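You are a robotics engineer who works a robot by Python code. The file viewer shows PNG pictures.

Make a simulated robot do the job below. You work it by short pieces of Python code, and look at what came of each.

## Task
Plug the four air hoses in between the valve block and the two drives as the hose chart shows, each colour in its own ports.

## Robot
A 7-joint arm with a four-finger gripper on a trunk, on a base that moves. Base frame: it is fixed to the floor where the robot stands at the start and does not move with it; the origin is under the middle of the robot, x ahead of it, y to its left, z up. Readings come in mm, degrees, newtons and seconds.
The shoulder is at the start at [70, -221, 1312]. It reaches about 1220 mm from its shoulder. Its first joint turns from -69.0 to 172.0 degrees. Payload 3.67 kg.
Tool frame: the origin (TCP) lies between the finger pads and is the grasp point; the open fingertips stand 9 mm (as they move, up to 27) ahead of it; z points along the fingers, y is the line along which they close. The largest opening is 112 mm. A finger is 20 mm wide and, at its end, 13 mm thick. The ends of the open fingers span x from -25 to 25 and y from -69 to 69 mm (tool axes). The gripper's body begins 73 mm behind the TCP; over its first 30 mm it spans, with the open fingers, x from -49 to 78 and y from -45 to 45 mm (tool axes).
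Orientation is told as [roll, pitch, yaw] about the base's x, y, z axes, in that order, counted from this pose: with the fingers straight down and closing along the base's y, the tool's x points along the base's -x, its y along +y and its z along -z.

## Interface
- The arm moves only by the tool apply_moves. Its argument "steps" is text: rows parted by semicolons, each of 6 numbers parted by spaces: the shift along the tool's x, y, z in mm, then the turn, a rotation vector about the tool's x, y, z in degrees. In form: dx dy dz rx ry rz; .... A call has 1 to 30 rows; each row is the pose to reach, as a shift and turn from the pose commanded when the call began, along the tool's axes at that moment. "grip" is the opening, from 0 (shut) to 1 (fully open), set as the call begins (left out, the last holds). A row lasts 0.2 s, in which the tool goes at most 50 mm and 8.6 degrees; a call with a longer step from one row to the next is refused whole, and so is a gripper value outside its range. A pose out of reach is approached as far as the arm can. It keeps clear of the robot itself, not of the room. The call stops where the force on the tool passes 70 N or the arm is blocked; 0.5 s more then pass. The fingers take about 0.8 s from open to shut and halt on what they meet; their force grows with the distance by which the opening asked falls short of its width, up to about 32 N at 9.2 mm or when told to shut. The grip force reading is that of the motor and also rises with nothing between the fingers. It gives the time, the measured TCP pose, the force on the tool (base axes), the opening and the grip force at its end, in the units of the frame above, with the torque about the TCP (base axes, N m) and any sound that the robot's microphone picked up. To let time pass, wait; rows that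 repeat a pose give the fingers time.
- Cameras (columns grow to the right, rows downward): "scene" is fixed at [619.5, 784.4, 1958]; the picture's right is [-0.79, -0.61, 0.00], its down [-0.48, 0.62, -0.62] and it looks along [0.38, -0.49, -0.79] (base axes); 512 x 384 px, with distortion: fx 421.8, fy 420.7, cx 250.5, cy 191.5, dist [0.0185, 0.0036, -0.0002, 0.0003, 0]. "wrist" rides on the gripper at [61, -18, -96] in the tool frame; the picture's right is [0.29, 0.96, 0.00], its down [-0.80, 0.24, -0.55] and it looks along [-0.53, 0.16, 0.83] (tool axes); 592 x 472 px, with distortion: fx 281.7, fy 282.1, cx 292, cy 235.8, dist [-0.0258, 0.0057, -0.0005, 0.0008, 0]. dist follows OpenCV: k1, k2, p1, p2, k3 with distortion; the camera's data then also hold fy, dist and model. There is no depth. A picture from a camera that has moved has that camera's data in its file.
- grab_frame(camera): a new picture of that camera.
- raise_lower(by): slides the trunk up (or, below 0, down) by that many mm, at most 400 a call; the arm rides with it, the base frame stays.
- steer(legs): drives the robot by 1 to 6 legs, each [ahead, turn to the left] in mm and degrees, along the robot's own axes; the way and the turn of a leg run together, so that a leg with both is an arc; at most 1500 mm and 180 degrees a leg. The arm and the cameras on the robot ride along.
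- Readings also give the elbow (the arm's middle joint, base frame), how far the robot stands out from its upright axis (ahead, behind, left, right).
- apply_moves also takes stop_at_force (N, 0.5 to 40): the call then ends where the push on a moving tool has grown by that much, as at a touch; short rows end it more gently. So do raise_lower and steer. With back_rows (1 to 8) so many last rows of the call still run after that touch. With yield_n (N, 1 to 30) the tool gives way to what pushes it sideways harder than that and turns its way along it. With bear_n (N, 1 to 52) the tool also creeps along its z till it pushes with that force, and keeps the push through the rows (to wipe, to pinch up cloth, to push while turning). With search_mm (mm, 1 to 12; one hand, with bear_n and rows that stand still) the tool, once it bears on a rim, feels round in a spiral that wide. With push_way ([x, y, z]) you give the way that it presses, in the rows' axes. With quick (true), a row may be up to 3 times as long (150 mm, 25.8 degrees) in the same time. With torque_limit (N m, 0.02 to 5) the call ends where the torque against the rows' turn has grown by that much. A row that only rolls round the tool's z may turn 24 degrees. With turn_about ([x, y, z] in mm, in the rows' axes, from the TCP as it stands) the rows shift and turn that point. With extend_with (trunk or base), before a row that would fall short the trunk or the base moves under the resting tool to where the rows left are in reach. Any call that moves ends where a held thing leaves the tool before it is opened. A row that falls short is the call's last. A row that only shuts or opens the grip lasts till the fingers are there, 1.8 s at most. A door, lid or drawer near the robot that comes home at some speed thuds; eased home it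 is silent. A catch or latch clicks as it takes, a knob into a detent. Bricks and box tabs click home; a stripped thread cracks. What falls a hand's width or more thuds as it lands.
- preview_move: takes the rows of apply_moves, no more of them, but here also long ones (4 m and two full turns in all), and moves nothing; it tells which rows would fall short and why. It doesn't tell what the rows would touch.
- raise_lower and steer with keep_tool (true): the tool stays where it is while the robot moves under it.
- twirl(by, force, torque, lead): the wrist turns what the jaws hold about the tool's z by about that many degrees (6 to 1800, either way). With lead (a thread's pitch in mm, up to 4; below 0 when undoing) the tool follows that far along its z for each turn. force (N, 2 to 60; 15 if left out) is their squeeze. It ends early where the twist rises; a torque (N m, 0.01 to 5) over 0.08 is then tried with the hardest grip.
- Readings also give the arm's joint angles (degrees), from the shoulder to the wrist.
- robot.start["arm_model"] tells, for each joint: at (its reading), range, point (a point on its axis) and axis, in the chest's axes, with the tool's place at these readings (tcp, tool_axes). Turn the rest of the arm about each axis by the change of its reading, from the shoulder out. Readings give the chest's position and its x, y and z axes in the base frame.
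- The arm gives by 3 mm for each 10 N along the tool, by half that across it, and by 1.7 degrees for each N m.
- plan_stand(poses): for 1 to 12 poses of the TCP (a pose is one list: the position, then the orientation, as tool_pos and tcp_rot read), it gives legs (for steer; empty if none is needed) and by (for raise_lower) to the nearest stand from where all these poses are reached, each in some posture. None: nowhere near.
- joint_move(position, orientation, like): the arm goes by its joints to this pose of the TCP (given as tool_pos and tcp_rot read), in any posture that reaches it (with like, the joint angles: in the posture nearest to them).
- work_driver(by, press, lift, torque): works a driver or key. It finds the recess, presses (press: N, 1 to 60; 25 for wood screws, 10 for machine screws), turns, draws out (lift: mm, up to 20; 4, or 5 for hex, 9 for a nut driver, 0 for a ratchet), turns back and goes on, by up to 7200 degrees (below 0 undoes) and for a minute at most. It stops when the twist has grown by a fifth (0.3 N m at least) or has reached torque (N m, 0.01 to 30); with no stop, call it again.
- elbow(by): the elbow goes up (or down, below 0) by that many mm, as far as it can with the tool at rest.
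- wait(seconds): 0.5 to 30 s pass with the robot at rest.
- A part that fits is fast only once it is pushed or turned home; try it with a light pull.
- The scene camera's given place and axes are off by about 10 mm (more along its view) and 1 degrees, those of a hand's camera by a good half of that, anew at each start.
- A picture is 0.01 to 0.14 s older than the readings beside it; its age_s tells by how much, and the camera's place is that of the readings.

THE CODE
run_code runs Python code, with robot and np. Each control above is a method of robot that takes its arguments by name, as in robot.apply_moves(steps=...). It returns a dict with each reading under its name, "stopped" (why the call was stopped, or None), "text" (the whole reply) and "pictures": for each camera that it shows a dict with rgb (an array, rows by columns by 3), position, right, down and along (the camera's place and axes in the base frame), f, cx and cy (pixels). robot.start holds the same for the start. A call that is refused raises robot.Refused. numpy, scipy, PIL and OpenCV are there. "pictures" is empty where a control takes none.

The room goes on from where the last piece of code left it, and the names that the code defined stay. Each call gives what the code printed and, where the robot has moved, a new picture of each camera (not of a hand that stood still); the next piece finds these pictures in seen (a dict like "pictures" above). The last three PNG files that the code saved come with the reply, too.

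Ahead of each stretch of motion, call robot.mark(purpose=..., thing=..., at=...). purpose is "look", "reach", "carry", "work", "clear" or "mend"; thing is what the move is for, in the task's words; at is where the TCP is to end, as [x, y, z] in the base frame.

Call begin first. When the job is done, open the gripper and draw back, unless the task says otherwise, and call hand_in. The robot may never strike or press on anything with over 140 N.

Request:
begin()

```text
The code runs in /workdir/runs/start0.
time: 0.0
tool_pos: [495.4, -571.4, 1151.5]
tcp_rot: [0.0, 0.1, -0.1]
ft_force: [-0.5, -0.4, 0.2]
moment: [-0.02, 0.0, -0.03]
width: 111.9
grip_force: 0.1
joint angles: [135.2, 97.5, 56.2, 121.5, 91.2, 102.3, -154.2]
elbow: [57.0, -739.9, 1270.1]
trunk travel left (down, up): [-760.0, 80.0]
robot x, y, heading: [-1.5, 3.5, 0.1]
stands out: [553.0, 280.0, 300.0, 824.0]
chest position: [-0.8, -1.4, 1311.0]
chest axes: [[1.0, 0.0, -0.0002], [0.0, 1.0, 0.0008], [0.0002, -0.0008, 1.0]]
at 0 s; pictures: scene, wrist
```

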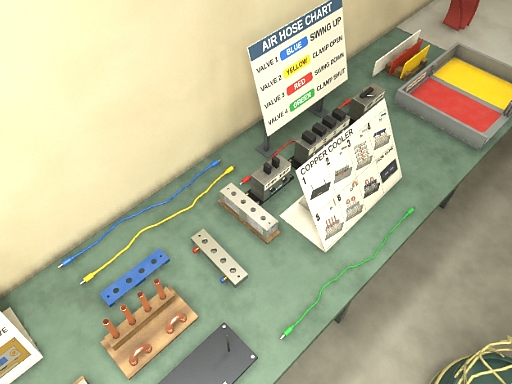

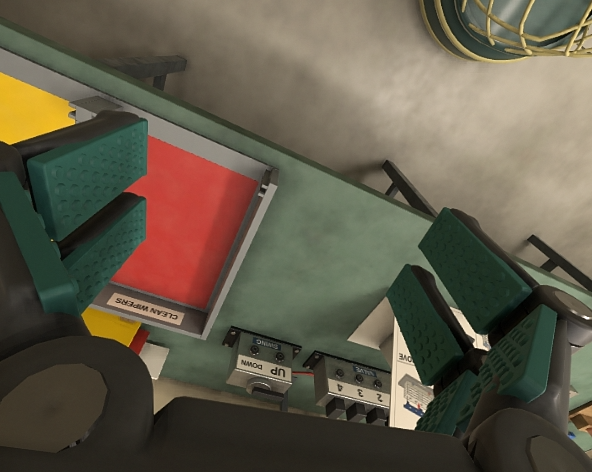

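```python
import cv2, json
from PIL import Image
print({k:v for k,v in robot.start.items() if k not in('pictures','text')})
for k,p in robot.start['pictures'].items():
    print(k,{a:b for a,b in p.items() if a!='rgb'})
def up(rgb,box,s,name):
    x0,y0,x1,y1=box
    im=cv2.resize(rgb[y0:y1,x0:x1],None,fx=s,fy=s,interpolation=cv2.INTER_CUBIC)
    Image.fromarray(im).save(name)
sc=robot.start['pictures']['scene']; wr=robot.start['pictures']['wrist']
up(sc['rgb'],(0,0,512,384),3,'a.png')
up(sc['rgb'],(220,0,420,220),6,'b.png')
up(wr['rgb'],(200,290,460,440),6,'c.png')
```

```text
{'stopped': None, 'time': 0.0, 'tool_pos': [495.4, -571.4, 1151.5], 'tcp_rot': [0.0, 0.1, -0.1], 'ft_force': [-0.5, -0.4, 0.2], 'moment': [-0.02, 0.0, -0.03], 'width': 111.9, 'grip_force': 0.1, 'joint angles': [135.2, 97.5, 56.2, 121.5, 91.2, 102.3, -154.2], 'elbow': [57.0, -739.9, 1270.1], 'trunk travel left (down, up)': [-760.0, 80.0], 'robot x, y, heading': [-1.5, 3.5, 0.1], 'stands out': [553.0, 280.0, 300.0, 824.0], 'chest position': [-0.8, -1.4, 1311.0], 'chest axes': [[1.0, 0.0, -0.0002], [0.0, 1.0, 0.0008], [0.0002, -0.0008, 1.0]], 'arm_model': {'at': [135.17, 97.53, 56.21, 121.51, 91.25, 102.27, -154.21], 'range': [[-66.0, 170.0], [-23.0, 147.0], [-147.0, 147.0], [2.0, 144.0], [-164.0, 164.0], [-115.0, 115.0], [-172.0, 172.0]], 'point': [[69.8, -135.1, 0.2], [69.8, -220.4, 0.3], [55.4, -375.1, -14.1], [57.4, -739.9, -40.6], [208.3, -707.6, -7.2], [495.4, -568.7, 62.1], [495.4, -568.8, 7.1]], 'axis': [[0.0, -1.0, 0.0008], [0.7093, -0.0006, -0.7049], [-0.0924, -0.9915, -0.0921], [-0.2009, -0.0721, 0.977], [0.8797, 0.4254, 0.2123], [-0.4352, 0.9003, -0.0008], [0.0002, -0.0008, -1.0]], 'slides': [False, False, False, False, False, False, False], 'tcp': [495.5, -568.9, -159.4], 'tool_axes': [[-1.0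, -0.0001, -0.0002], [-0.0001, 1.0, -0.0008], [0.0002, -0.0008, -1.0]]}}
scene {'position': array([ 619.5,  784.4, 1958. ]), 'right': array([-0.7939, -0.6081,  0.    ]), 'down': array([-0.4777,  0.6236, -0.6188]), 'along': array([ 0.3763, -0.4912, -0.7856]), 'f': 421.8, 'cx': 250.5, 'cy': 191.5, 'fy': 420.7, 'dist': array([ 0.0185,  0.0036, -0.0002,  0.0003,  0.    ]), 'model': 'radial', 'age_s': 0.028}
wrist {'position': array([ 436.2, -588.7, 1246.8]), 'right': array([-0.2877,  0.9577,  0.0011]), 'down': array([0.7972, 0.2389, 0.5545]), 'along': array([ 0.5308,  0.1604, -0.8322]), 'f': 281.7, 'cx': 292.0, 'cy': 235.8, 'fy': 282.1, 'dist': array([-0.0258,  0.0057, -0.0005,  0.0008,  0.    ]), 'model': 'radial', 'age_s': 0.033}
at 0 s; pictures: a.png, b.png, c.png
```

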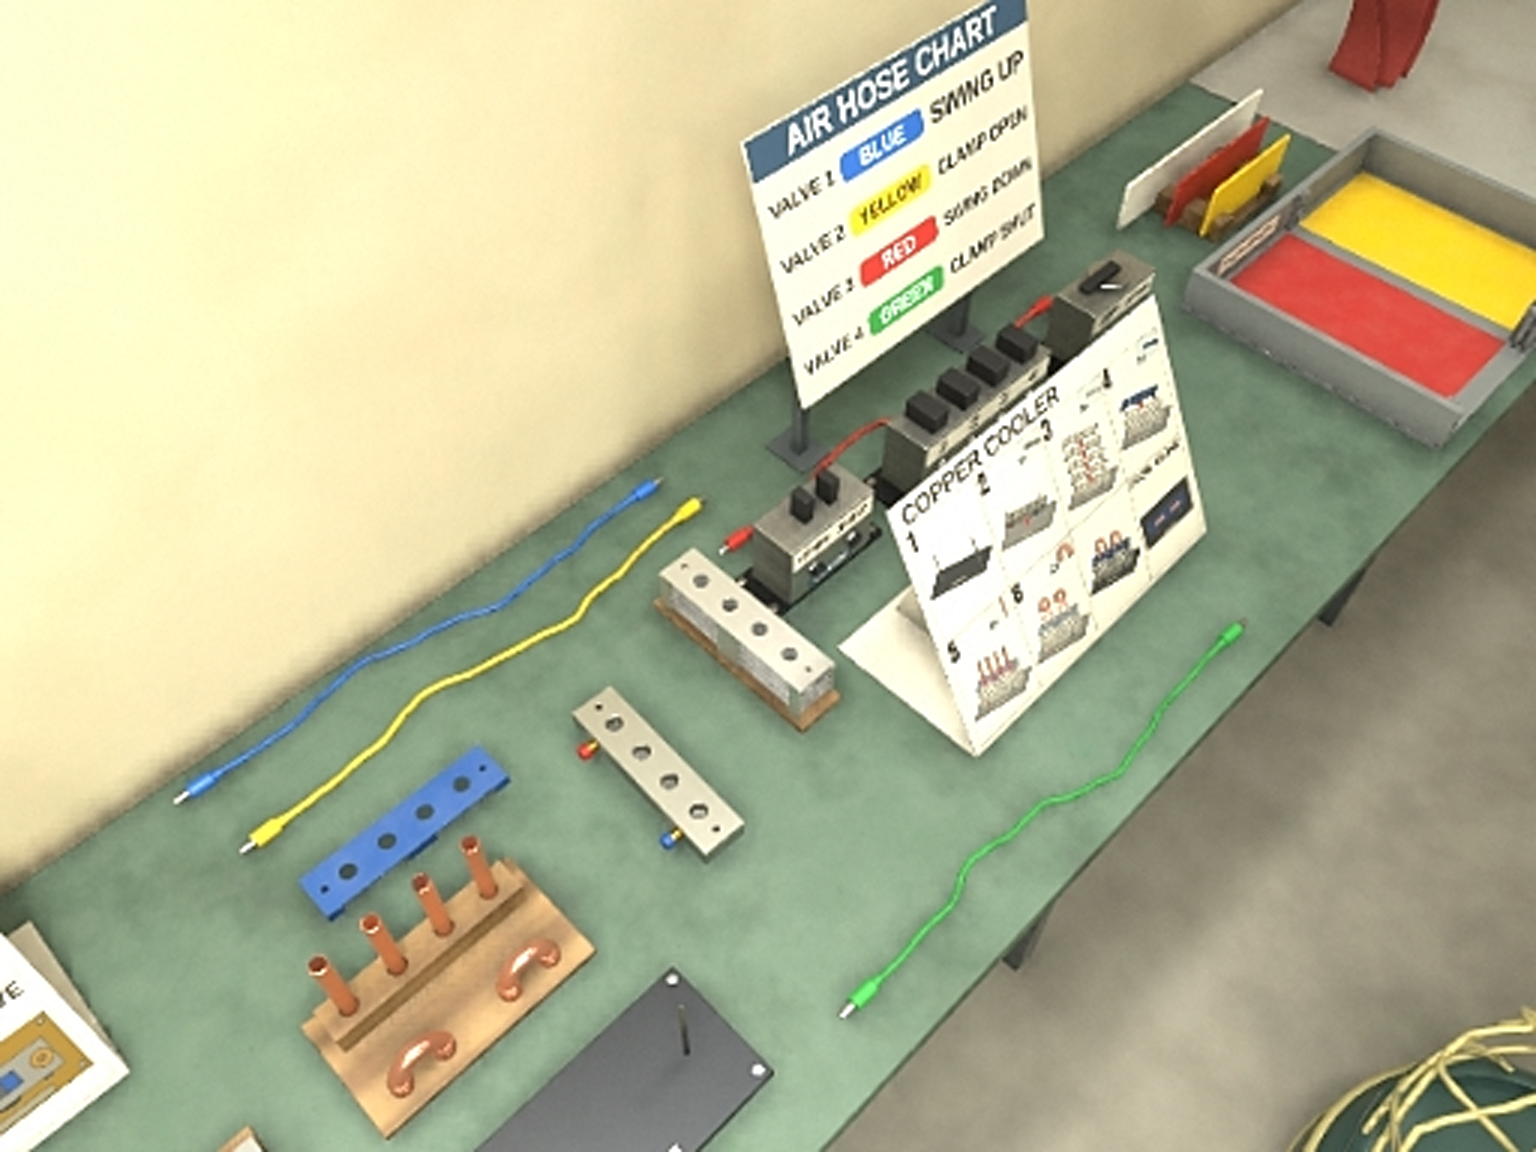

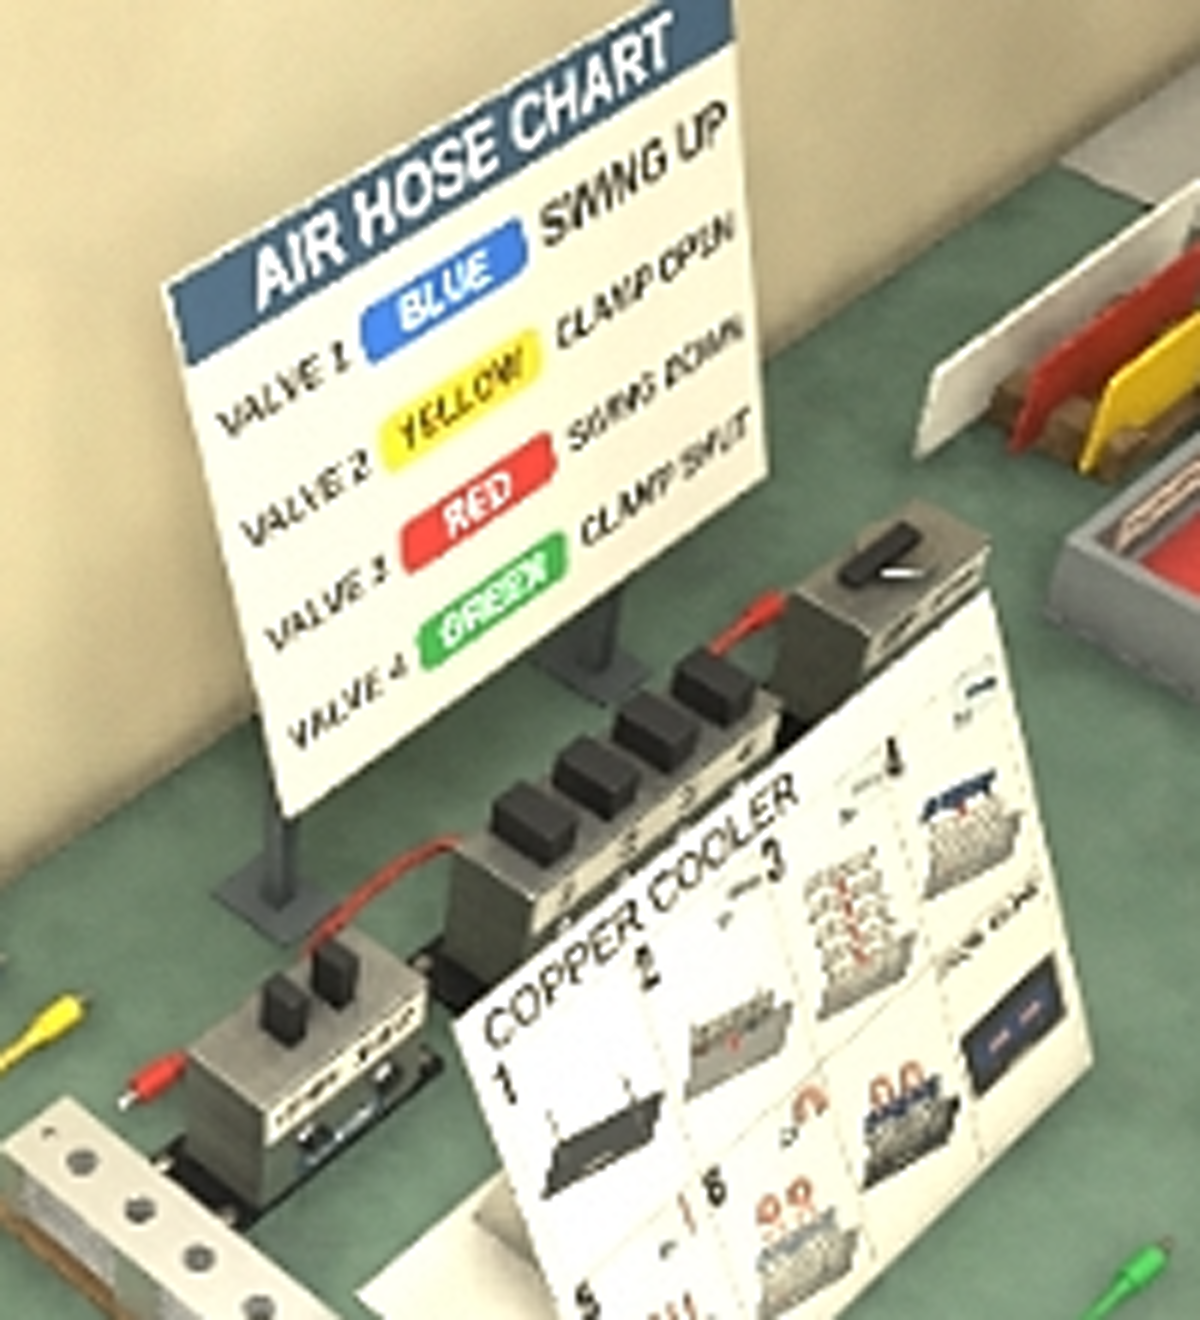

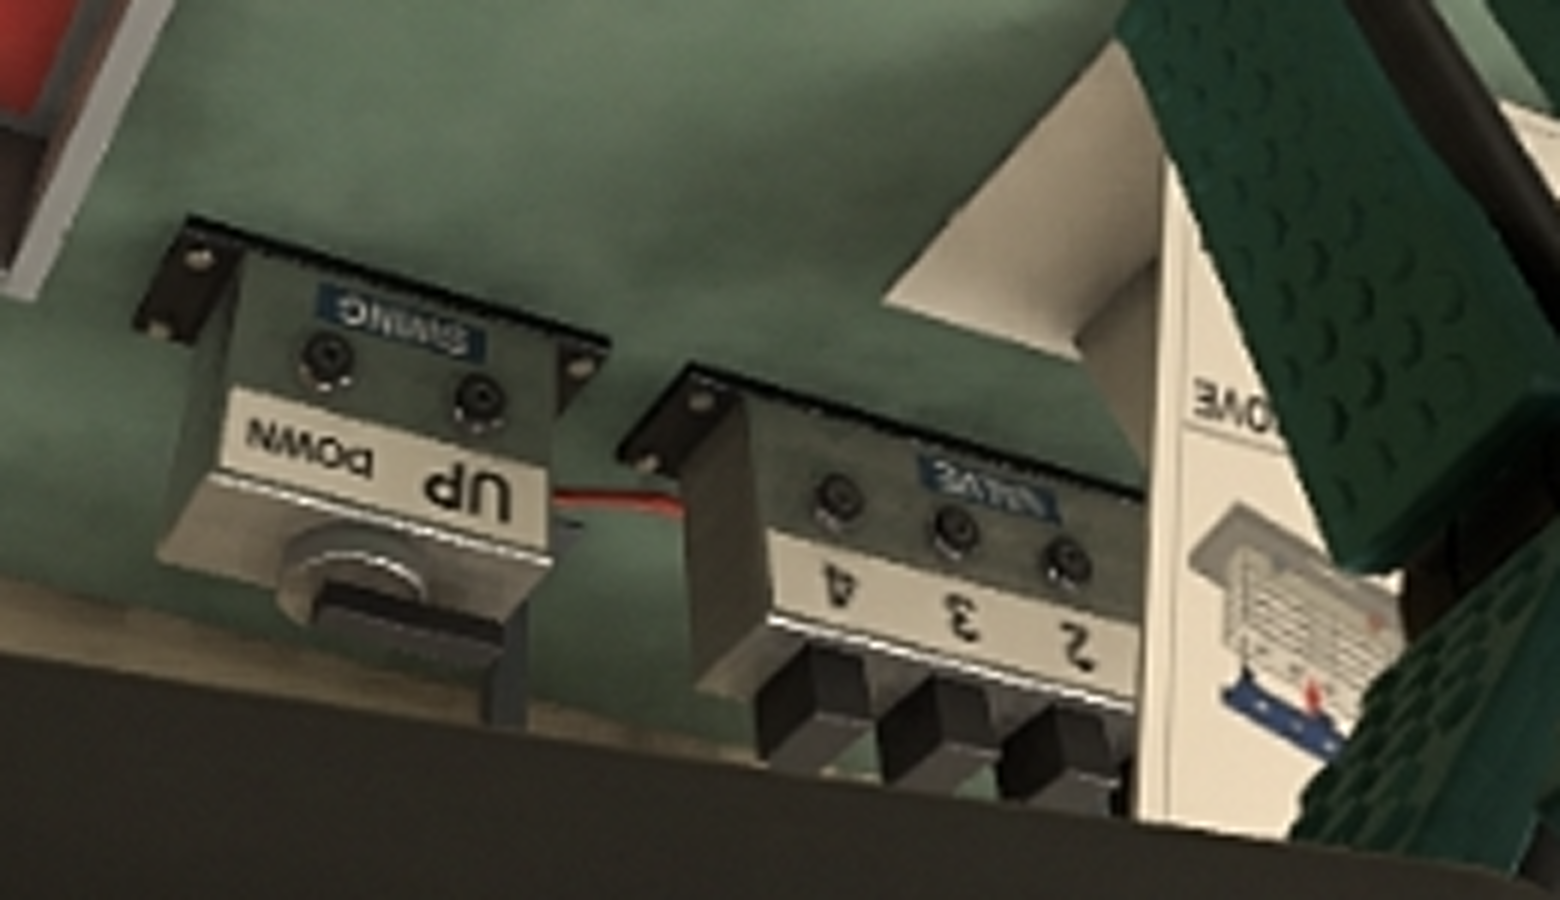

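```python
def Kd(c):
    return np.array([[c['f'],0,c['cx']],[0,c.get('fy',c['f']),c['cy']],[0,0,1.]]), np.array(c.get('dist',np.zeros(5)),float)
def Rc(c): return np.array([c['right'],c['down'],c['along']],float)
def ray(c,uv):
    K,d=Kd(c)
    n=cv2.undistortPoints(np.array([[uv]],float),K,d)[0,0]
    v=Rc(c).T@np.array([n[0],n[1],1]); return np.array(c['position'],float), v/np.linalg.norm(v)
def proj(c,P):
    K,d=Kd(c); P=np.atleast_2d(np.array(P,float))
    Q=(P-np.array(c['position']))@Rc(c).T
    uv,_=cv2.projectPoints(Q.reshape(-1,1,3),np.zeros(3),np.zeros(3),K,d)
    return uv.reshape(-1,2)
def onz(c,uv,z):
    o,v=ray(c,uv); return o+v*(z-o[2])/v[2]
def tri(obs):
    A=np.zeros((3,3));b=np.zeros(3); rs=[ray(c,uv) for c,uv in obs]
    for o,v in rs:
        M=np.eye(3)-np.outer(v,v);A+=M;b+=M@o
    P=np.linalg.solve(A,b)
    return P,[round(float(np.linalg.norm((np.eye(3)-np.outer(v,v))@(P-o))),1) for o,v in rs]
np.set_printoptions(precision=1,suppress=True)
B=lambda x,y:((x+.5)/6-.5+220,(y+.5)/6-.5)
C=lambda x,y:((x+.5)/6-.5+200,(y+.5)/6-.5+290)
A=lambda x,y:((x+.5)/3-.5,(y+.5)/3-.5)
print('swing TR',tri([(sc,B(990,540)),(wr,C(212,473))]))
print('swing TL',tri([(sc,B(868,628)),(wr,C(552,562))]))
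print('valve TR',tri([(sc,B(780,705)),(wr,C(768,618))]))
print('tray back corner top',tri([(sc,A(1188,272)),(wr,(203,338))]))
print('tray front corner top',tri([(sc,A(1458,412)),(wr,(277,170))]))
print('card front right bottom',tri([(sc,A(1207,533)),(wr,C(1120,40))]))
up(wr['rgb'],(0,0,592,472),2.5,'a.png')
```

```text
swing TR (array([ 999. , -549.2,  927.9]), [12.1, 12.1])
swing TL (array([1017.1, -422.8,  930.7]), [13.4, 13.4])
valve TR (array([1027.9, -334.2,  929.7]), [10.4, 10.4])
tray back corner top (array([ 978.4, -627.5,  885.4]), [11.8, 11.8])
tray front corner top (array([ 594.9, -574.5,  888.9]), [24.0, 24.0])
card front right bottom (array([ 779.3, -284.3,  840. ]), [2.2, 2.2])
at 0 s; pictures: a.png
```

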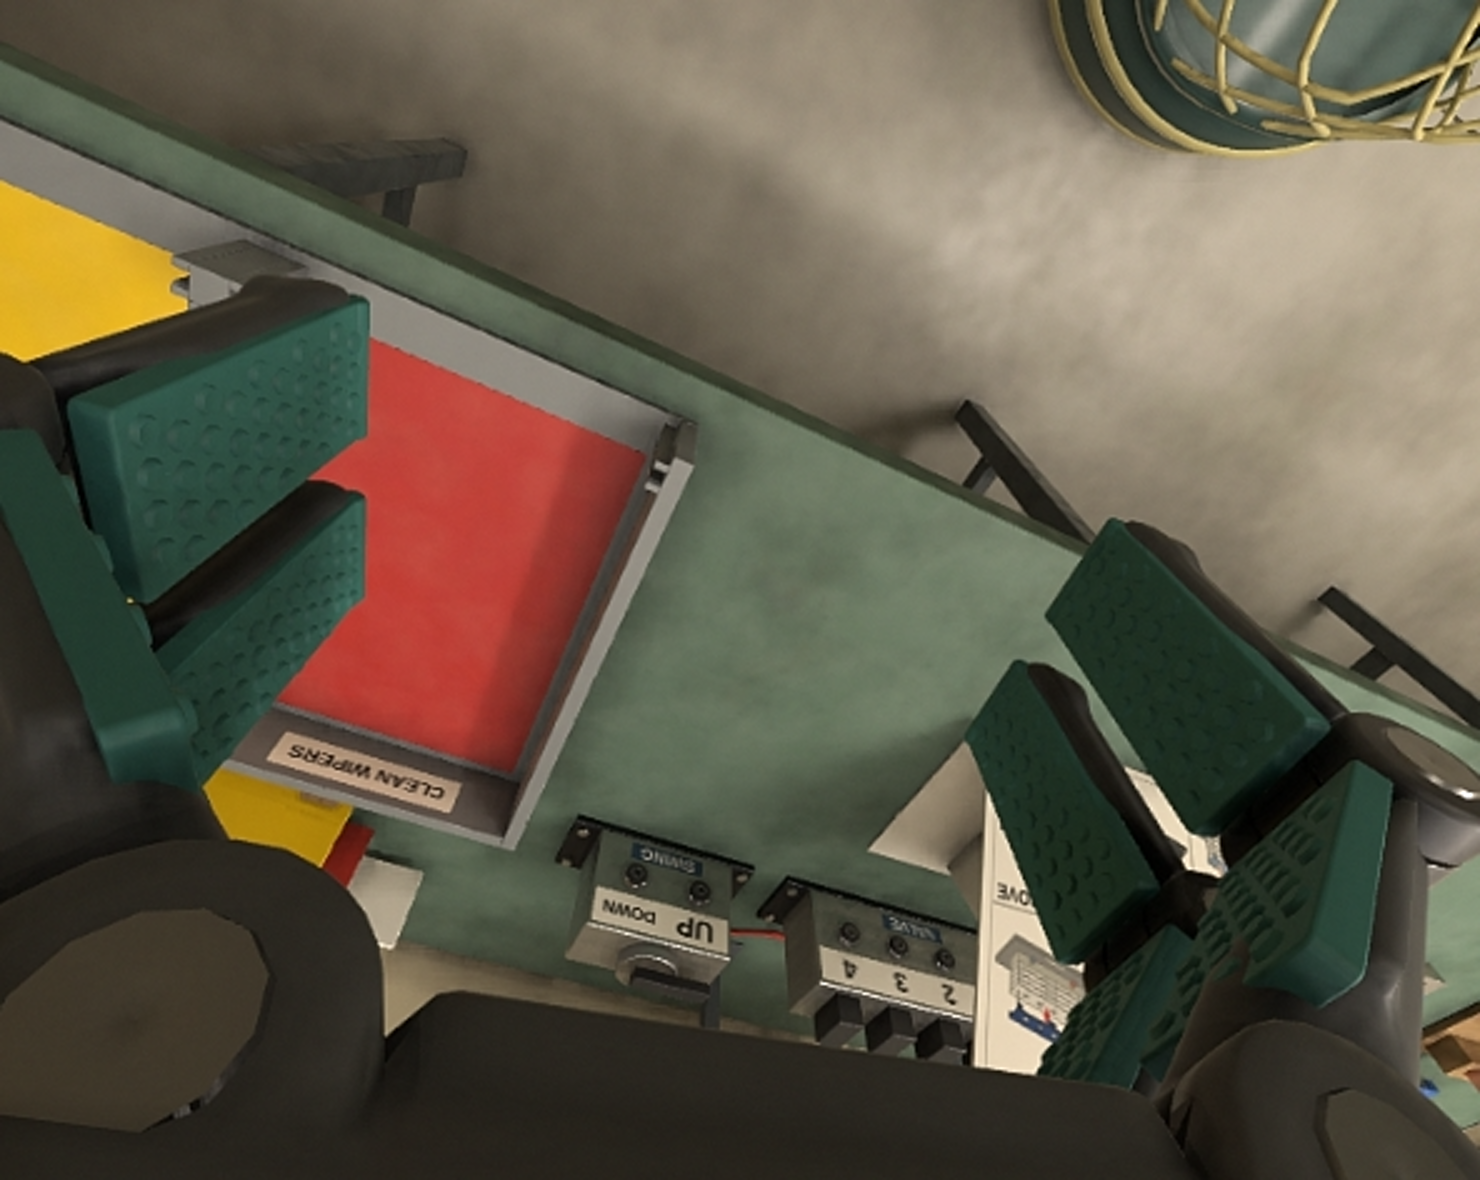

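```python
def ortho(c,z,xr,yr,s,name=None,grid=100):
    # picture: up = +x, left = +y
    xs=np.arange(xr[1],xr[0],-1/s); ys=np.arange(yr[1],yr[0],-1/s)
    X,Y=np.meshgrid(xs,ys,indexing='ij')
    P=np.stack([X.ravel(),Y.ravel(),np.full(X.size,z)],1)
    Q=(P-np.array(c['position']))@Rc(c).T
    K,d=Kd(c); x=Q[:,0]/Q[:,2]; y=Q[:,1]/Q[:,2]; r2=x*x+y*y
    k=1+d[0]*r2+d[1]*r2*r2
    u=(x*k+2*d[2]*x*y+d[3]*(r2+2*x*x))*K[0,0]+K[0,2]; v=(y*k+d[2]*(r2+2*y*y)+2*d[3]*x*y)*K[1,1]+K[1,2]
    u[Q[:,2]<=0]=-10
    im=cv2.remap(c['rgb'],u.reshape(X.shape).astype(np.float32),v.reshape(X.shape).astype(np.float32),cv2.INTER_CUBIC)
    im=np.ascontiguousarray(im)
    if grid:
        for gx in range(int(np.ceil(xr[0]/grid))*grid,int(xr[1])+1,grid):
            r=int((xr[1]-gx)*s); cv2.line(im,(0,r),(im.shape[1],r),(255,255,255),1); cv2.putText(im,str(gx),(2,r-2),0,0.45,(255,0,255),1)
        for gy in range(int(np.ceil(yr[0]/grid))*grid,int(yr[1])+1,grid):
            r=int((yr[1]-gy)*s); cv2.line(im,(r,0),(r,im.shape[0]),(255,255,255),1); cv2.putText(im,str(gy),(r+2,12),0,0.45,(255,0,255),1)
    if name: Image.fromarray(im).save(name)
    return im
ortho(sc,840,(450,1350),(-900,900),0.85,'a.png')
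ortho(wr,840,(450,1350),(-900,900),0.85,'b.png');
```

```text
at 0 s; pictures: a.png, b.png
```

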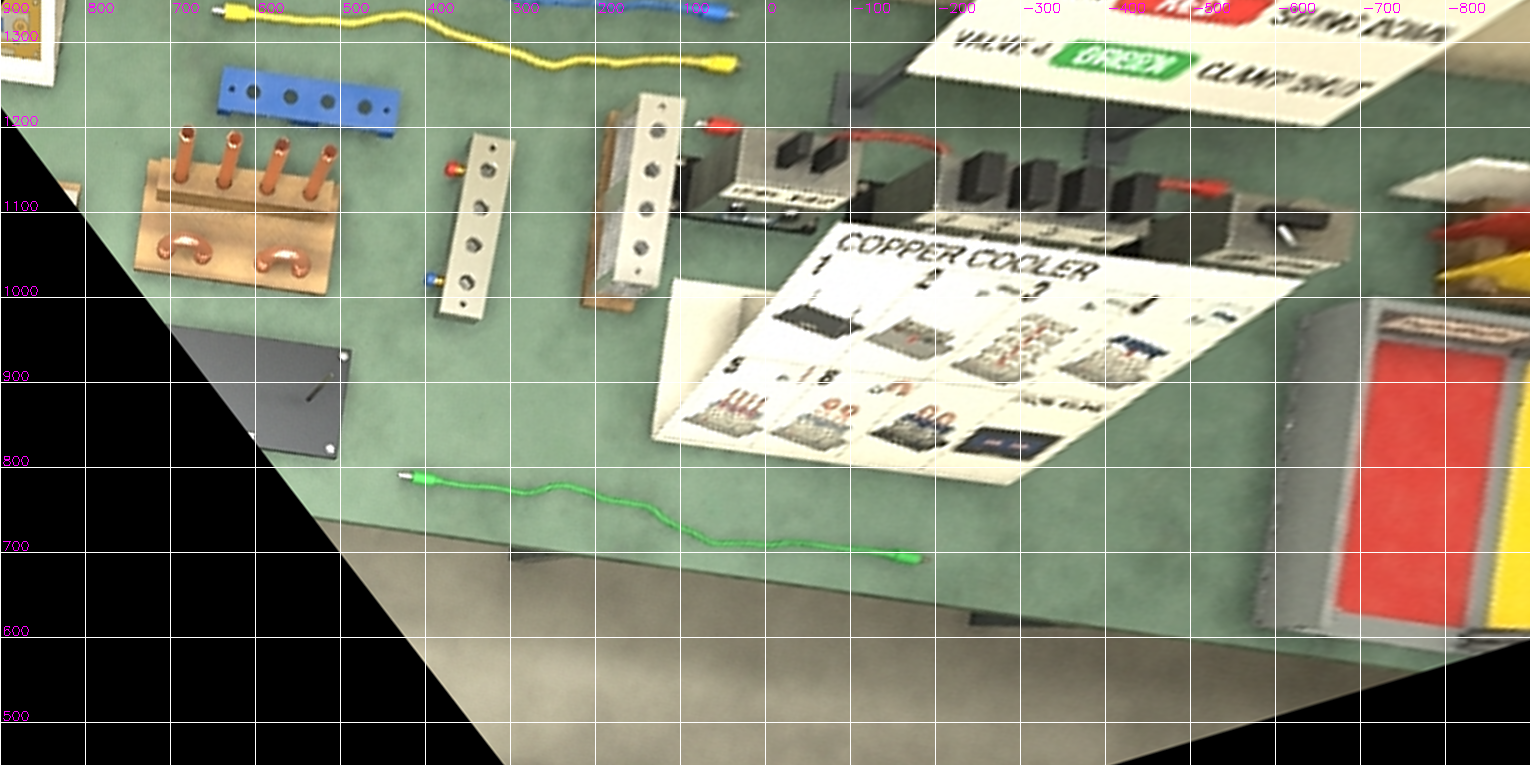

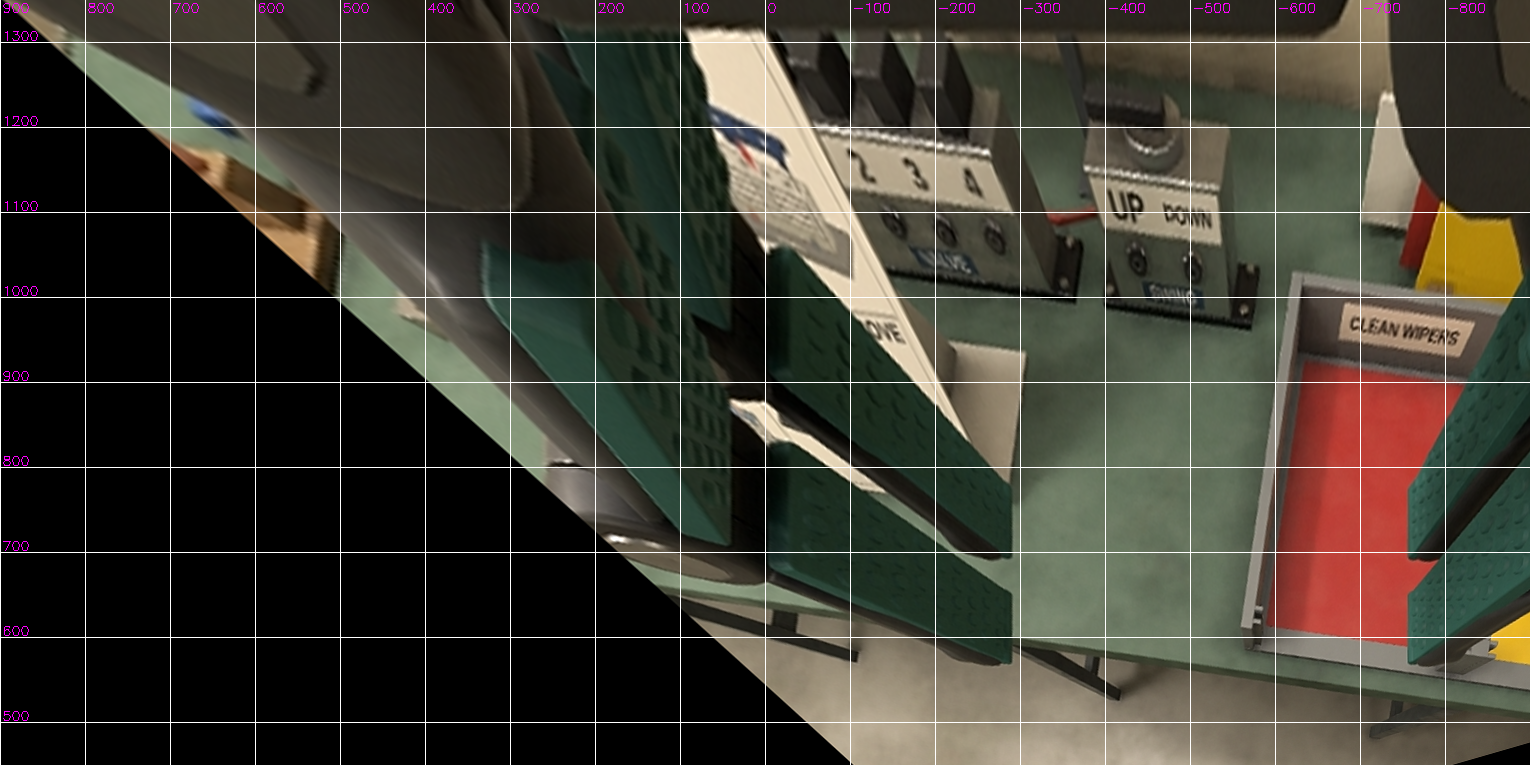

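```python
for z in (820,840,860):
    print('z',z)
    bl=onz(sc,A(975,755),z); br=onz(sc,A(1207,533),z); rl=onz(sc,A(838,649),z)
    e=(br-bl)/np.linalg.norm(br-bl)
    print(' card bl,br,rearleft',bl,br,rl,np.linalg.norm(br-bl),np.degrees(np.arctan2(-e[0],-e[1])))
    def onplane(c,uv,p,n):
        o,v=ray(c,uv); return o+v*((p-o)@n)/(v@n)
    tl=onplane(sc,A(888,510),bl,e); tr=onplane(sc,A(1153,297),br,e)
    print(' top',tl,tr,np.linalg.norm(tl-bl))
    print(' wrist card br, rear right',onz(wr,C(1120,40),z),onz(wr,C(884,300),z))
    print(' wrist base plates',onz(wr,C(188,215),z),onz(wr,C(610,340),z),onz(wr,C(690,362),z))
    p1=onz(sc,A(799,450),z); p2=onz(sc,A(958,333),z); print(' posts',p1,p2)
    n=np.cross(p2-p1,[0,0,1]); n/=np.linalg.norm(n)
    print(' chart',[onplane(sc,A(*q),p1,n) for q in [(806,408),(1045,236),(744,145)]])
    print(' wall',onz(sc,A(0,893),z),onz(sc,A(770,365),z),onz(sc,A(1190,85),z))
up(sc['rgb'],(200,130,330,260),9,'a.png')
up(wr['rgb'],(330,260,480,440),7,'b.png')
```

```text
z 820
 card bl,br,rearleft [839.6 120.8 820. ] [ 780.2 -301.7  820. ] [1027.9   97.5  820. ] 426.60895879576464 8.015277456567881
 top [ 987.   100.  1081.9] [ 931.2 -322.9 1081.1] 301.27426257439936
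 wrist card br, rear right [ 799.  -269.3  820. ] [ 959.7 -291.9  820. ]
 wrist base plates [ 988.3 -570.5  820. ] [1016.4 -390.1  820. ] [1021.3 -353.4  820. ]
 posts [1239.7 -120.1  820. ] [1198.4 -426.3  820. ]
 chart [array([1238.4, -129.4,  885.8]), array([1175.4, -596.7,  886.6]), array([1252.1,  -28.5, 1289.6])]
 wall [1497.8  812.8  820. ] [1361.5 -222.   820. ] [ 1219.2 -1175.6   820. ]
z 840
 card bl,br,rearleft [835.8 132.4 840. ] [ 777.3 -282.6  840. ] [1020.7  109.5  840. ] 419.1114375515508 8.015277456567881
 top [ 980.6  112.  1097.3] [ 925.8 -303.5 1096.5] 295.9794600686982
 wrist card br, rear right [ 782.  -284.2  840. ] [ 935.2 -305.8  840. ]
 wrist base plates [ 962.4 -571.4  840. ] [ 989.2 -399.4  840. ] [ 993.8 -364.4  840. ]
 posts [1228.8 -104.2  840. ] [1188.2 -405.   840. ]
 chart [array([1227.6, -113.4,  904.7]), array([1165.6, -572.4,  905.4]), array([1241. ,  -14.2, 1301.3])]
 wall [1482.4  812.3  840. ] [1348.4 -204.3  840. ] [ 1208.7 -1141.2   840. ]
z 860
 card bl,br,rearleft [831.9 144.1 860. ] [ 774.5 -263.5  860. ] [1013.5  121.6  860. ] 411.6139163073369 8.015277456567881
 top [ 974.1  124.1 1112.7] [ 920.3 -284.  1112. ] 290.68465756299673
 wrist card br, rear right [ 765.  -299.2  860. ] [ 910.7 -319.7  860. ]
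 wrist base plates [ 936.6 -572.2  860. ] [ 962.1 -408.7  860. ] [ 966.4 -375.5  860. ]
 posts [1217.9  -88.3  860. ] [1178.  -383.7  860. ]
 chart [array([1216.7,  -97.3,  923.5]), array([1155.8, -548.1,  924.2]), array([1229.8,    0.1, 1313.1])]
 wall [1466.9  811.8  860. ] [1335.4 -186.6  860. ] [ 1198.2 -1106.7   860. ]
at 0 s; pictures: a.png, b.png
```

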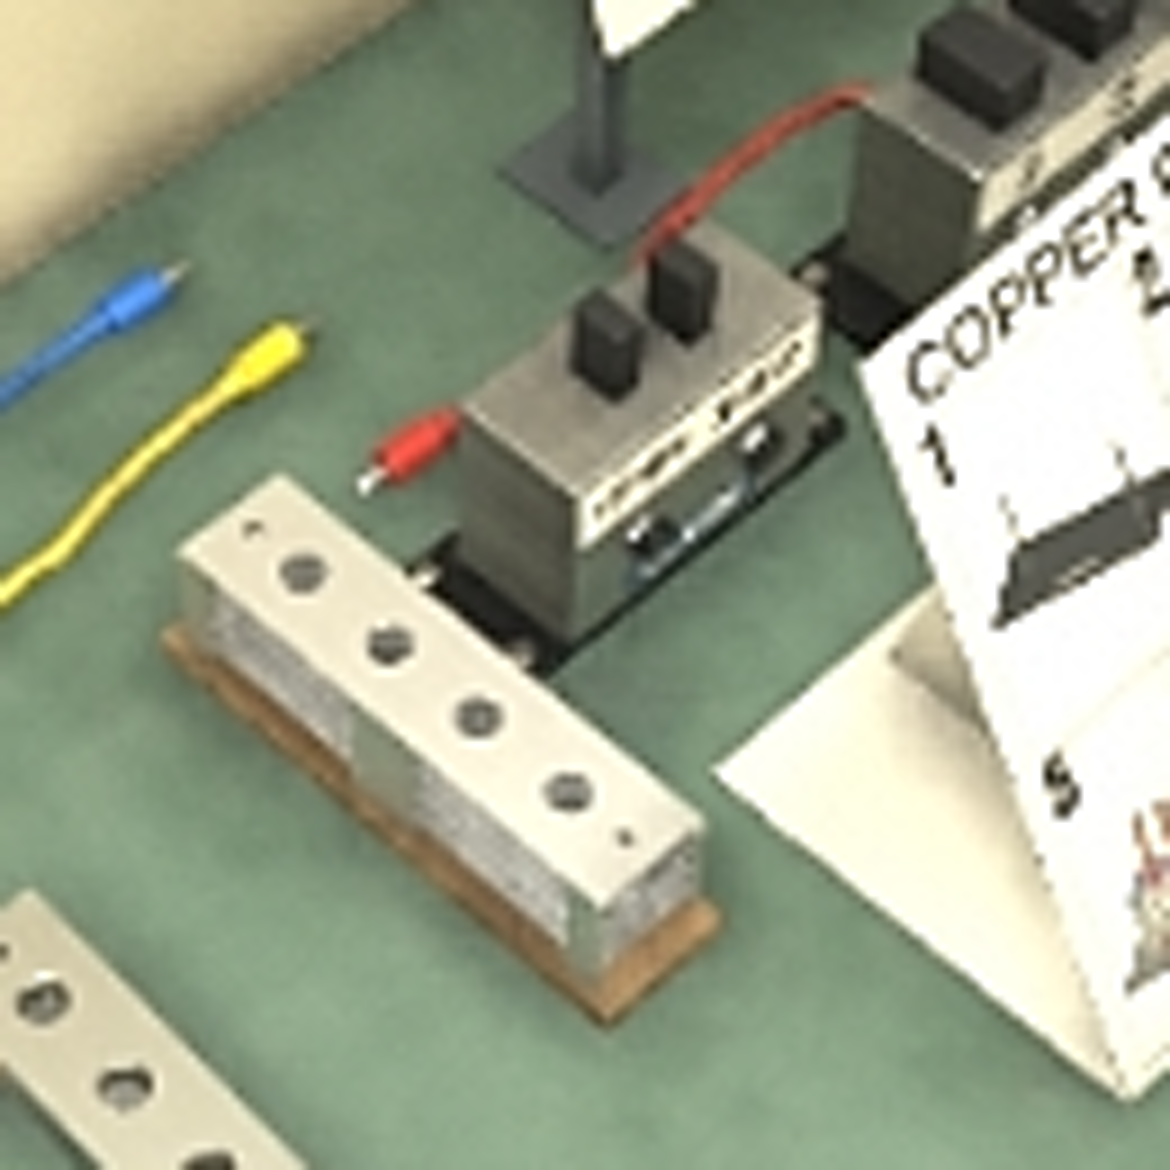

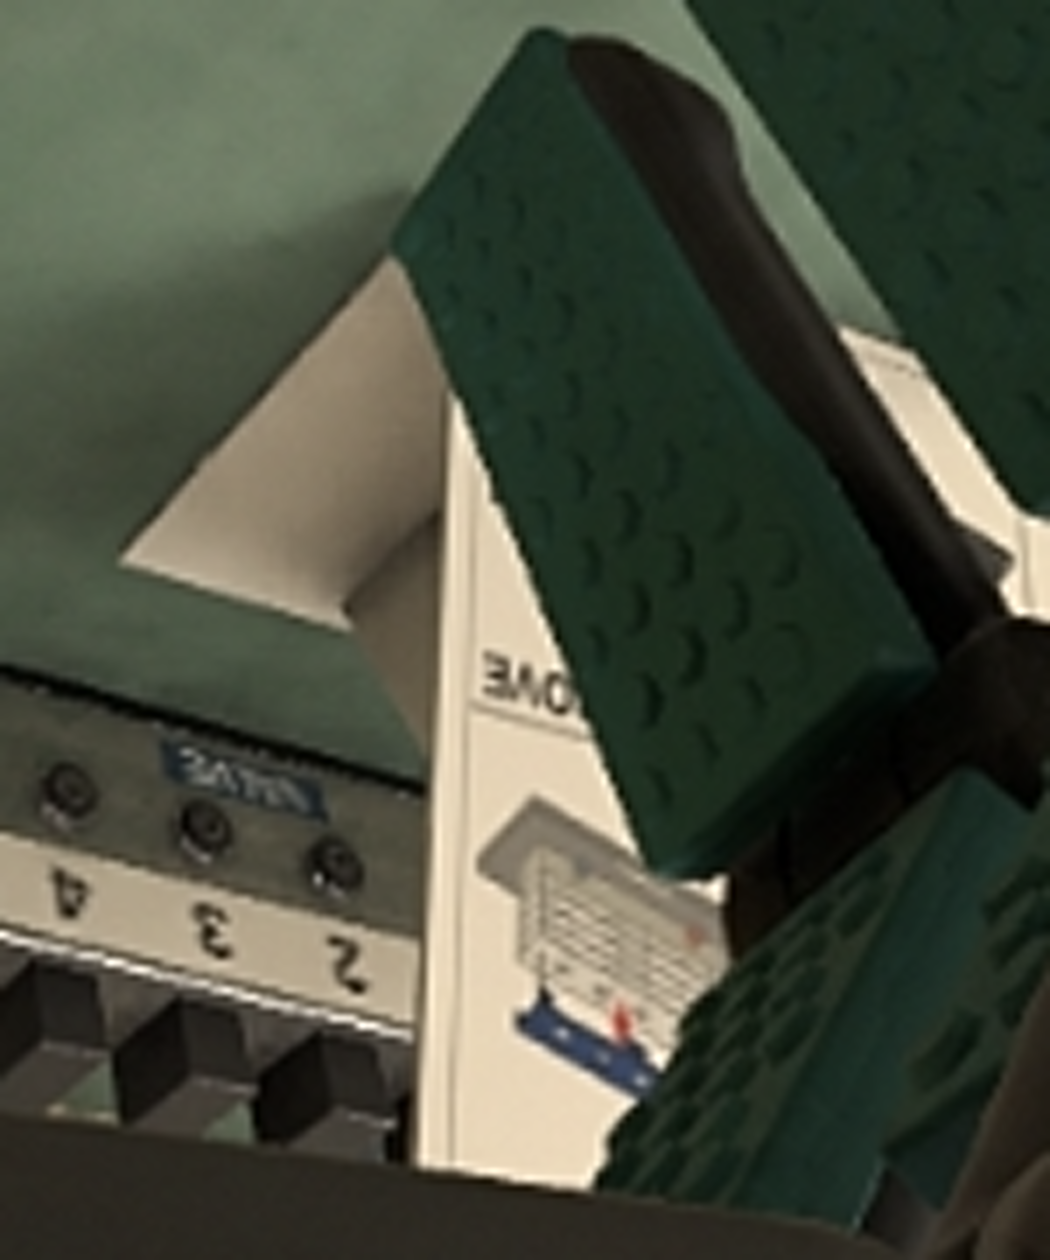

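```python
print('legs floor (wrist)',[onz(wr,p,0) for p in [(387,163),(533,238),(185,62)]])
print('legs floor (scene)',[onz(sc,A(*p),0) for p in [(1012,965),(1327,622)]])
for z in (825,840):
    print('front edge',[onz(wr,(p[0]/2.5,p[1]/2.5),z) for p in [(0,55),(400,240),(800,420),(1080,548),(1470,725)]])
print('base rim',[onz(wr,(p[0]/2.5,p[1]/2.5),100) for p in [(1050,5),(1100,115),(1180,152),(1290,150)]])
for nm,p in dict(gL=(861,996),gR=(1231,635),yL=(265,834),yR=(688,509),bL=(200,785),bR=(645,491),rL=(738,539),rR=(1040,306)).items():
    print(nm,onz(sc,A(*p),847))
from scipy.spatial.transform import Rotation as Ro
AM=robot.start['arm_model']
Q0=np.array(AM['at']); PT=np.array(AM['point']); AX=np.array(AM['axis']); RG=np.array(AM['range'])
T0=np.eye(4); T0[:3,:3]=np.array(AM['tool_axes']).T; T0[:3,3]=AM['tcp']
def fk(q):
    T=np.eye(4); pts=[]
    for i in range(7):
        pts.append(T[:3,:3]@PT[i]+T[:3,3])
        R=Ro.from_rotvec(AX[i]/np.linalg.norm(AX[i])*np.radians(q[i]-Q0[i])).as_matrix()
        M=np.eye(4); M[:3,:3]=R; M[:3,3]=PT[i]-R@PT[i]; T=T@M
    return T@T0,np.array(pts)
print(fk(np.zeros(7)))
R00=np.diag([-1.,1,-1])
def rot2R(r): return Ro.from_euler('xyz',r,degrees=True).as_matrix()@R00
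def R2rot(R): return Ro.from_matrix(R@R00.T).as_euler('xyz',degrees=True)
poses=[[1335,55,850,0,0,-98],[1200,55,850,0,0,82],[1130,-520,850,0,0,-98],[1060,35,880,0,0,-8],[975,-510,880,0,0,-8],[690,-170,850,0,0,-98]]
print(robot.plan_stand(poses=poses))
```

```text
legs floor (wrist) [array([726.4, -48.6,  -0. ]), array([870.2, 909.7,   0. ]), array([ 589.2, -966.7,    0. ])]
legs floor (scene) [array([753.7, -65.3,   0. ]), array([  619.2, -1015.8,     0. ])]
front edge [array([ 508.5, -938.4,  825. ]), array([ 538. , -745.8,  825. ]), array([ 571.8, -502.1,  825. ]), array([ 602.1, -283.9,  825. ]), array([657.8, 132.7, 825. ])]
front edge [array([ 505.9, -925.9,  840. ]), array([ 534.3, -740.2,  840. ]), array([ 567. , -505.2,  840. ]), array([ 596.2, -294.7,  840. ]), array([649.9, 107. , 840. ])]
base rim [array([ 194.3, -234.6,  100. ]), array([ 278.5, -107.8,  100. ]), array([282.9,  24.2, 100. ]), array([234.5, 171.4, 100. ])]
gL [787.1 408.  847. ]
gR [ 693.9 -158.1  847. ]
yL [1330.5  625.6  847. ]
yR [1271.5   56.9  847. ]
bL [1423.6  629.8  847. ]
bR [1329.7   65.9  847. ]
rL [1197.2   57.5  847. ]
rR [1126.1 -510.5  847. ]
(array([[   -1. ,    -0. ,     0. ,    70.2],
       [   -0. ,     1. ,    -0. ,  -221.4],
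       [   -0. ,    -0. ,    -1. , -1221.2],
       [    0. ,     0. ,     0. ,     1. ]]), array([[   69.8,  -135.1,     0.2],
       [   69.8,  -220.4,     0.2],
       [   69.8,  -220.5,  -155.8],
       [   33.3,  -220.8,  -519.7],
       [   70. ,  -221. ,  -673.3],
       [   70.1,  -221.3,  -999.7],
       [   70.1,  -221.3, -1054.7]]))
{'stopped': None, 'text': 'legs: [[0.0, 29.1], [772.2, 0.0], [0.0, -29.1]]\nby: 0.0', 'legs': [[0.0, 29.1], [772.2, 0.0], [0.0, -29.1]], 'by': 0.0, 'pictures': {}}
at 0 s; pictures: scene, wrist
```

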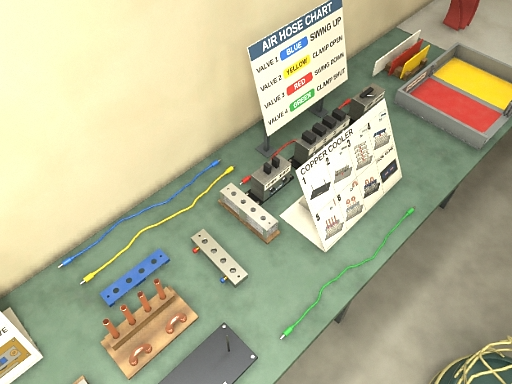

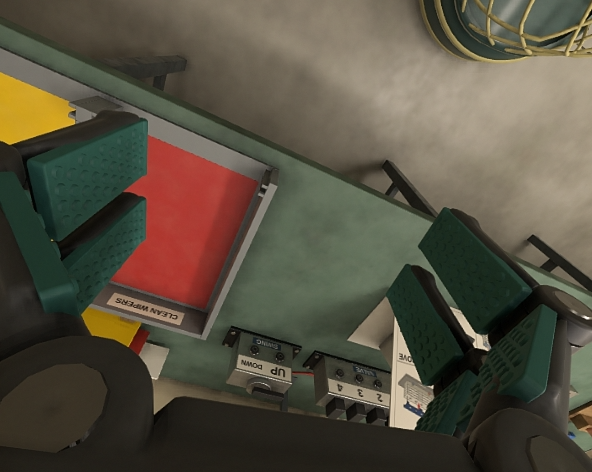

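```python
from scipy.optimize import least_squares
TH=np.radians(-7.7)
EU=np.array([np.cos(TH),np.sin(TH),0]); EV=np.array([-np.sin(TH),np.cos(TH),0]); EZ=np.array([0,0,1.])
RB=np.stack([EU,EV,EZ],1)
def W(u,v,z): return RB@np.array([u,v,z],float)
def Bc(P): return np.array(P,float)@RB
def Rz(a): return Ro.from_euler('z',a,degrees=True).as_matrix()
def Rtool(yaw=0,lean=0,roll=0):
    # yaw from bench axes (0: tool -x points into the bench); lean>0: wrist leans to the camera side; roll about tool x
    return RB@Rz(yaw)@R00@Ro.from_euler('y',-lean,degrees=True).as_matrix()@Ro.from_euler('x',roll,degrees=True).as_matrix()
def ik(P,R,chestP,chestR,q0,wq=0.02,elbow_up=0.0):
    Pc=chestR.T@(P-chestP); Rr=chestR.T@R
    def f(q):
        T,p=fk(q)
        return np.r_[T[:3,3]-Pc,300*Ro.from_matrix(T[:3,:3]@Rr.T).as_rotvec(),wq*(q-q0),elbow_up*(p[3][2]-500)]
    s=least_squares(f,np.clip(q0,RG[:,0]+3.01,RG[:,1]-3.01),bounds=(RG[:,0]+3,RG[:,1]-3))
    T,p=fk(s.x)
    return s.x,np.linalg.norm(s.fun[:6]),p@chestR.T+chestP
print(Bc(Rtool(0,20)[:,2]*100))
def Rcard():
    z=-(EU*0.5+EZ*0.866); y=-EU*0.866+EZ*0.5
    return np.stack([np.cross(y,z),y,z],1)
def Rcard2():
    R=Rcard(); return R@np.diag([-1,-1,1.])
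print(Bc(Rcard()[:,0]),Bc(Rcard2()[:,0]))
tests=dict(card=(W(940,33,1090),Rcard()),card2=(W(940,33,1090),Rcard2()),park=(W(880,233,1090),Rcard()),park2=(W(880,233,1090),Rcard2()),
 gR=(W(700,-64,865),Rtool(-90)),bR=(W(1300,243,865),Rtool(-90)),rL=(W(1170,217,865),Rtool(90)),hi=(W(1250,400,1550),Rtool(-90)),
 OPEN=(W(1010,180,900),Rtool(0)),V1=(W(1010,10,900),Rtool(0)),DOWN=(W(1010,-370,900),Rtool(0)))
for (bu,bv,hd,cz) in [(310,0,0,1390),(310,150,30,1390),(310,150,30,1312),(310,250,45,1390)]:
    cP=W(bu,bv,cz); cR=RB@Rz(hd); print('stand',bu,bv,hd,cz)
    for k,(P,R) in tests.items():
        best=None
        for j7 in (-150,0,150):
            q0=Q0.copy(); q0[6]=j7
            r=ik(P,R,cP,cR,q0)
            if best is None or r[1]<best[1]-0.5: best=r
        q,e,p=best
        print('  ',k,q.round(),round(e,1),'elbow',Bc(p[3]).round(),'wrist',Bc(p[5]).round())
```

```text
[ 34.2   0.  -94. ]
[-0. -1.  0.] [0. 1. 0.]
stand 310 0 0 1390
   card [111.  14.  49.  96. 140.  70. 143.] 0.0 elbow [ 865. -320. 1551.] wrist [1051.   33. 1282.]
   card2 [107.  17.  55.  96. 134.  74. -32.] 0.0 elbow [ 870. -348. 1514.] wrist [1051.   33. 1282.]
   park [111.  -5.  52.  88. 150.  65. 150.] 0.0 elbow [ 870. -147. 1552.] wrist [ 991.  233. 1282.]
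   park2 [106.  -1.  59.  88. 141.  69. -24.] 0.0 elbow [ 885. -177. 1511.] wrist [ 991.  233. 1282.]
   gR [ 59.  41.  77. 133.  50.  83.   7.] 0.0 elbow [ 730. -537. 1170.] wrist [ 700.  -64. 1087.]
   bR [ 71. -20.  90.  11.  80.  68. -57.] 59.1 elbow [ 831.   -8. 1237.] wrist [1237.  209. 1099.]
   rL [ 79.  -8.  66.  45.  98.  66. 143.] 0.0 elbow [ 877. -115. 1275.] wrist [1170.  217. 1087.]
   hi [114. -20.  90.  25. 107.  94. -43.] 116.8 elbow [ 814.   -8. 1586.] wrist [1148.  304. 1736.]
   OPEN [  82.    7.   69.   84.   84.   68. -100.] 0.0 elbow [ 893. -249. 1306.] wrist [1010.  180. 1122.]
   V1 [  84.   24.   67.   96.   81.   66. -105.] 0.0 elbow [ 864. -402. 1324.] wrist [1010.   10. 1122.]
   DOWN [  91.   56.   57.  100.   85.   58. -135.] 0.0 elbow [ 698. -633. 1377.] wrist [1010. -370. 1122.]
stand 310 150 30 1390
   card [123.  77.  40. 118. 116.  83. 152.] 0.0 elbow [ 848. -372. 1444.] wrist [1051.   33. 1282.]
   card2 [121.  77.  42. 118. 115.  84. -28.] 0.0 elbow [ 847. -374. 1439.] wrist [1051.   33. 1282.]
   park [122.  46.  34. 119. 132.  59. 159.] 0.0 elbow [ 949. -154. 1565.] wrist [ 991.  233. 1282.]
   park2 [116.  51.  44. 119. 126.  65. -16.] 0.0 elbow [ 953. -185. 1518.] wrist [ 991.  233. 1282.]
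   gR [132. 144.  14. 141.  36.  92. -41.] 23.1 elbow [ 390. -420. 1087.] wrist [ 719.  -69. 1070.]
   bR [ 84.  37.  60.  58. 104.  59. -42.] 0.0 elbow [ 996.  -44. 1325.] wrist [1300.  243. 1087.]
   rL [ 86.  48.  60.  85.  90.  57. 158.] 0.0 elbow [ 982. -141. 1348.] wrist [1170.  217. 1087.]
   hi [123.  22.  65.  46. 120. 103. -40.] 0.0 elbow [ 930.   63. 1645.] wrist [1250.  400. 1771.]
   OPEN [ 90.  59.  57. 112.  77.  60. -93.] 0.0 elbow [ 952. -228. 1371.] wrist [1010.  180. 1122.]
   V1 [  99.   76.   46.  116.   75.   57. -107.] 0.0 elbow [ 862. -362. 1389.] wrist [1010.   10. 1122.]
   DOWN [ 125.  120.   43.  100.   71.   78. -160.] 0.0 elbow [ 560. -497. 1235.] wrist [1010. -370. 1122.]
stand 310 150 30 1312
   card [130.  79.  41. 119. 120.  91. 154.] 0.0 elbow [ 832. -386. 1374.] wrist [1051.   33. 1282.]
   card2 [128.  79.  44. 119. 119.  92. -25.] 0.0 elbow [ 832. -387. 1369.] wrist [1051.   33. 1282.]
   park [132.  46.  32. 120. 139.  63. 157.] 0.0 elbow [ 920. -166. 1542.] wrist [ 991.  233. 1282.]
   park2 [125.  52.  42. 120. 133.  69. -16.] 0.0 elbow [ 932. -198. 1487.] wrist [ 991.  233. 1282.]
   gR [138. 144.  22. 141.  49. 104. -43.] 73.5 elbow [ 421. -407.  984.] wrist [ 772.  -83. 1043.]
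   bR [ 90.  40.  60.  64. 104.  63. -39.] 0.0 elbow [ 998.  -68. 1295.] wrist [1300.  243. 1087.]
   rL [ 94.  51.  59.  90.  93.  61. 158.] 0.0 elbow [ 978. -161. 1315.] wrist [1170.  217. 1087.]
   hi [123.  16.  68.  31. 117. 111. -46.] 0.0 elbow [ 910.  118. 1581.] wrist [1250.  400. 1771.]
   OPEN [ 98.  61.  57. 116.  82.  65. -94.] 0.0 elbow [ 942. -248. 1332.] wrist [1010.  180. 1122.]
   V1 [ 109.   80.   45.  120.   79.   66. -109.] 0.0 elbow [ 834. -389. 1325.] wrist [1010.   10. 1122.]
   DOWN [ 124.  121.   52.  105.   72.   87. -160.] 0.0 elbow [ 548. -500. 1160.] wrist [1010. -370. 1122.]
stand 310 250 45 1390
   card [115. 117.  61. 121. 102. 108. 146.] 0.0 elbow [ 726. -322. 1288.] wrist [1051.   33. 1282.]
   card2 [117. 117.  60. 121. 101. 109. -34.] 0.0 elbow [ 724. -321. 1279.] wrist [1051.   33. 1282.]
   park [121.  95.  46. 129. 109.  88. 168.] 0.0 elbow [ 878. -229. 1357.] wrist [ 991.  233. 1282.]
   park2 [122.  95.  45. 129. 109.  88. -12.] 0.0 elbow [ 878. -229. 1356.] wrist [ 991.  233. 1282.]
   gR [ 90. 144.  35. 140.  43.  58. -35.] 0.0 elbow [ 455. -373. 1362.] wrist [ 700.  -64. 1086.]
   bR [ 91.  66.  49.  73. 104.  52. -43.] 0.0 elbow [1011.  -15. 1372.] wrist [1300.  243. 1087.]
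   rL [ 112.   26.  -24.   96.   43.  -19. -119.] 0.0 elbow [ 997.  283. 1531.] wrist [1170.  217. 1086.]
   hi [137.  53.  57.  69. 113. 106. -34.] 0.0 elbow [ 968.   38. 1626.] wrist [1250.  400. 1771.]
   OPEN [ 117.   93.   29.  120.   70.   62. -102.] 0.0 elbow [ 886. -221. 1357.] wrist [1010.  180. 1122.]
   V1 [ 125.  126.   40.  118.   63.   82. -132.] 0.0 elbow [ 668. -319. 1203.] wrist [1010.   10. 1122.]
   DOWN [ 41. 115.  69.  90. 133.  29. 169.] 0.1 elbow [ 762. -295. 1527.] wrist [1010. -370. 1121.]
at 0 s; pictures: none, as the robot has not moved
```

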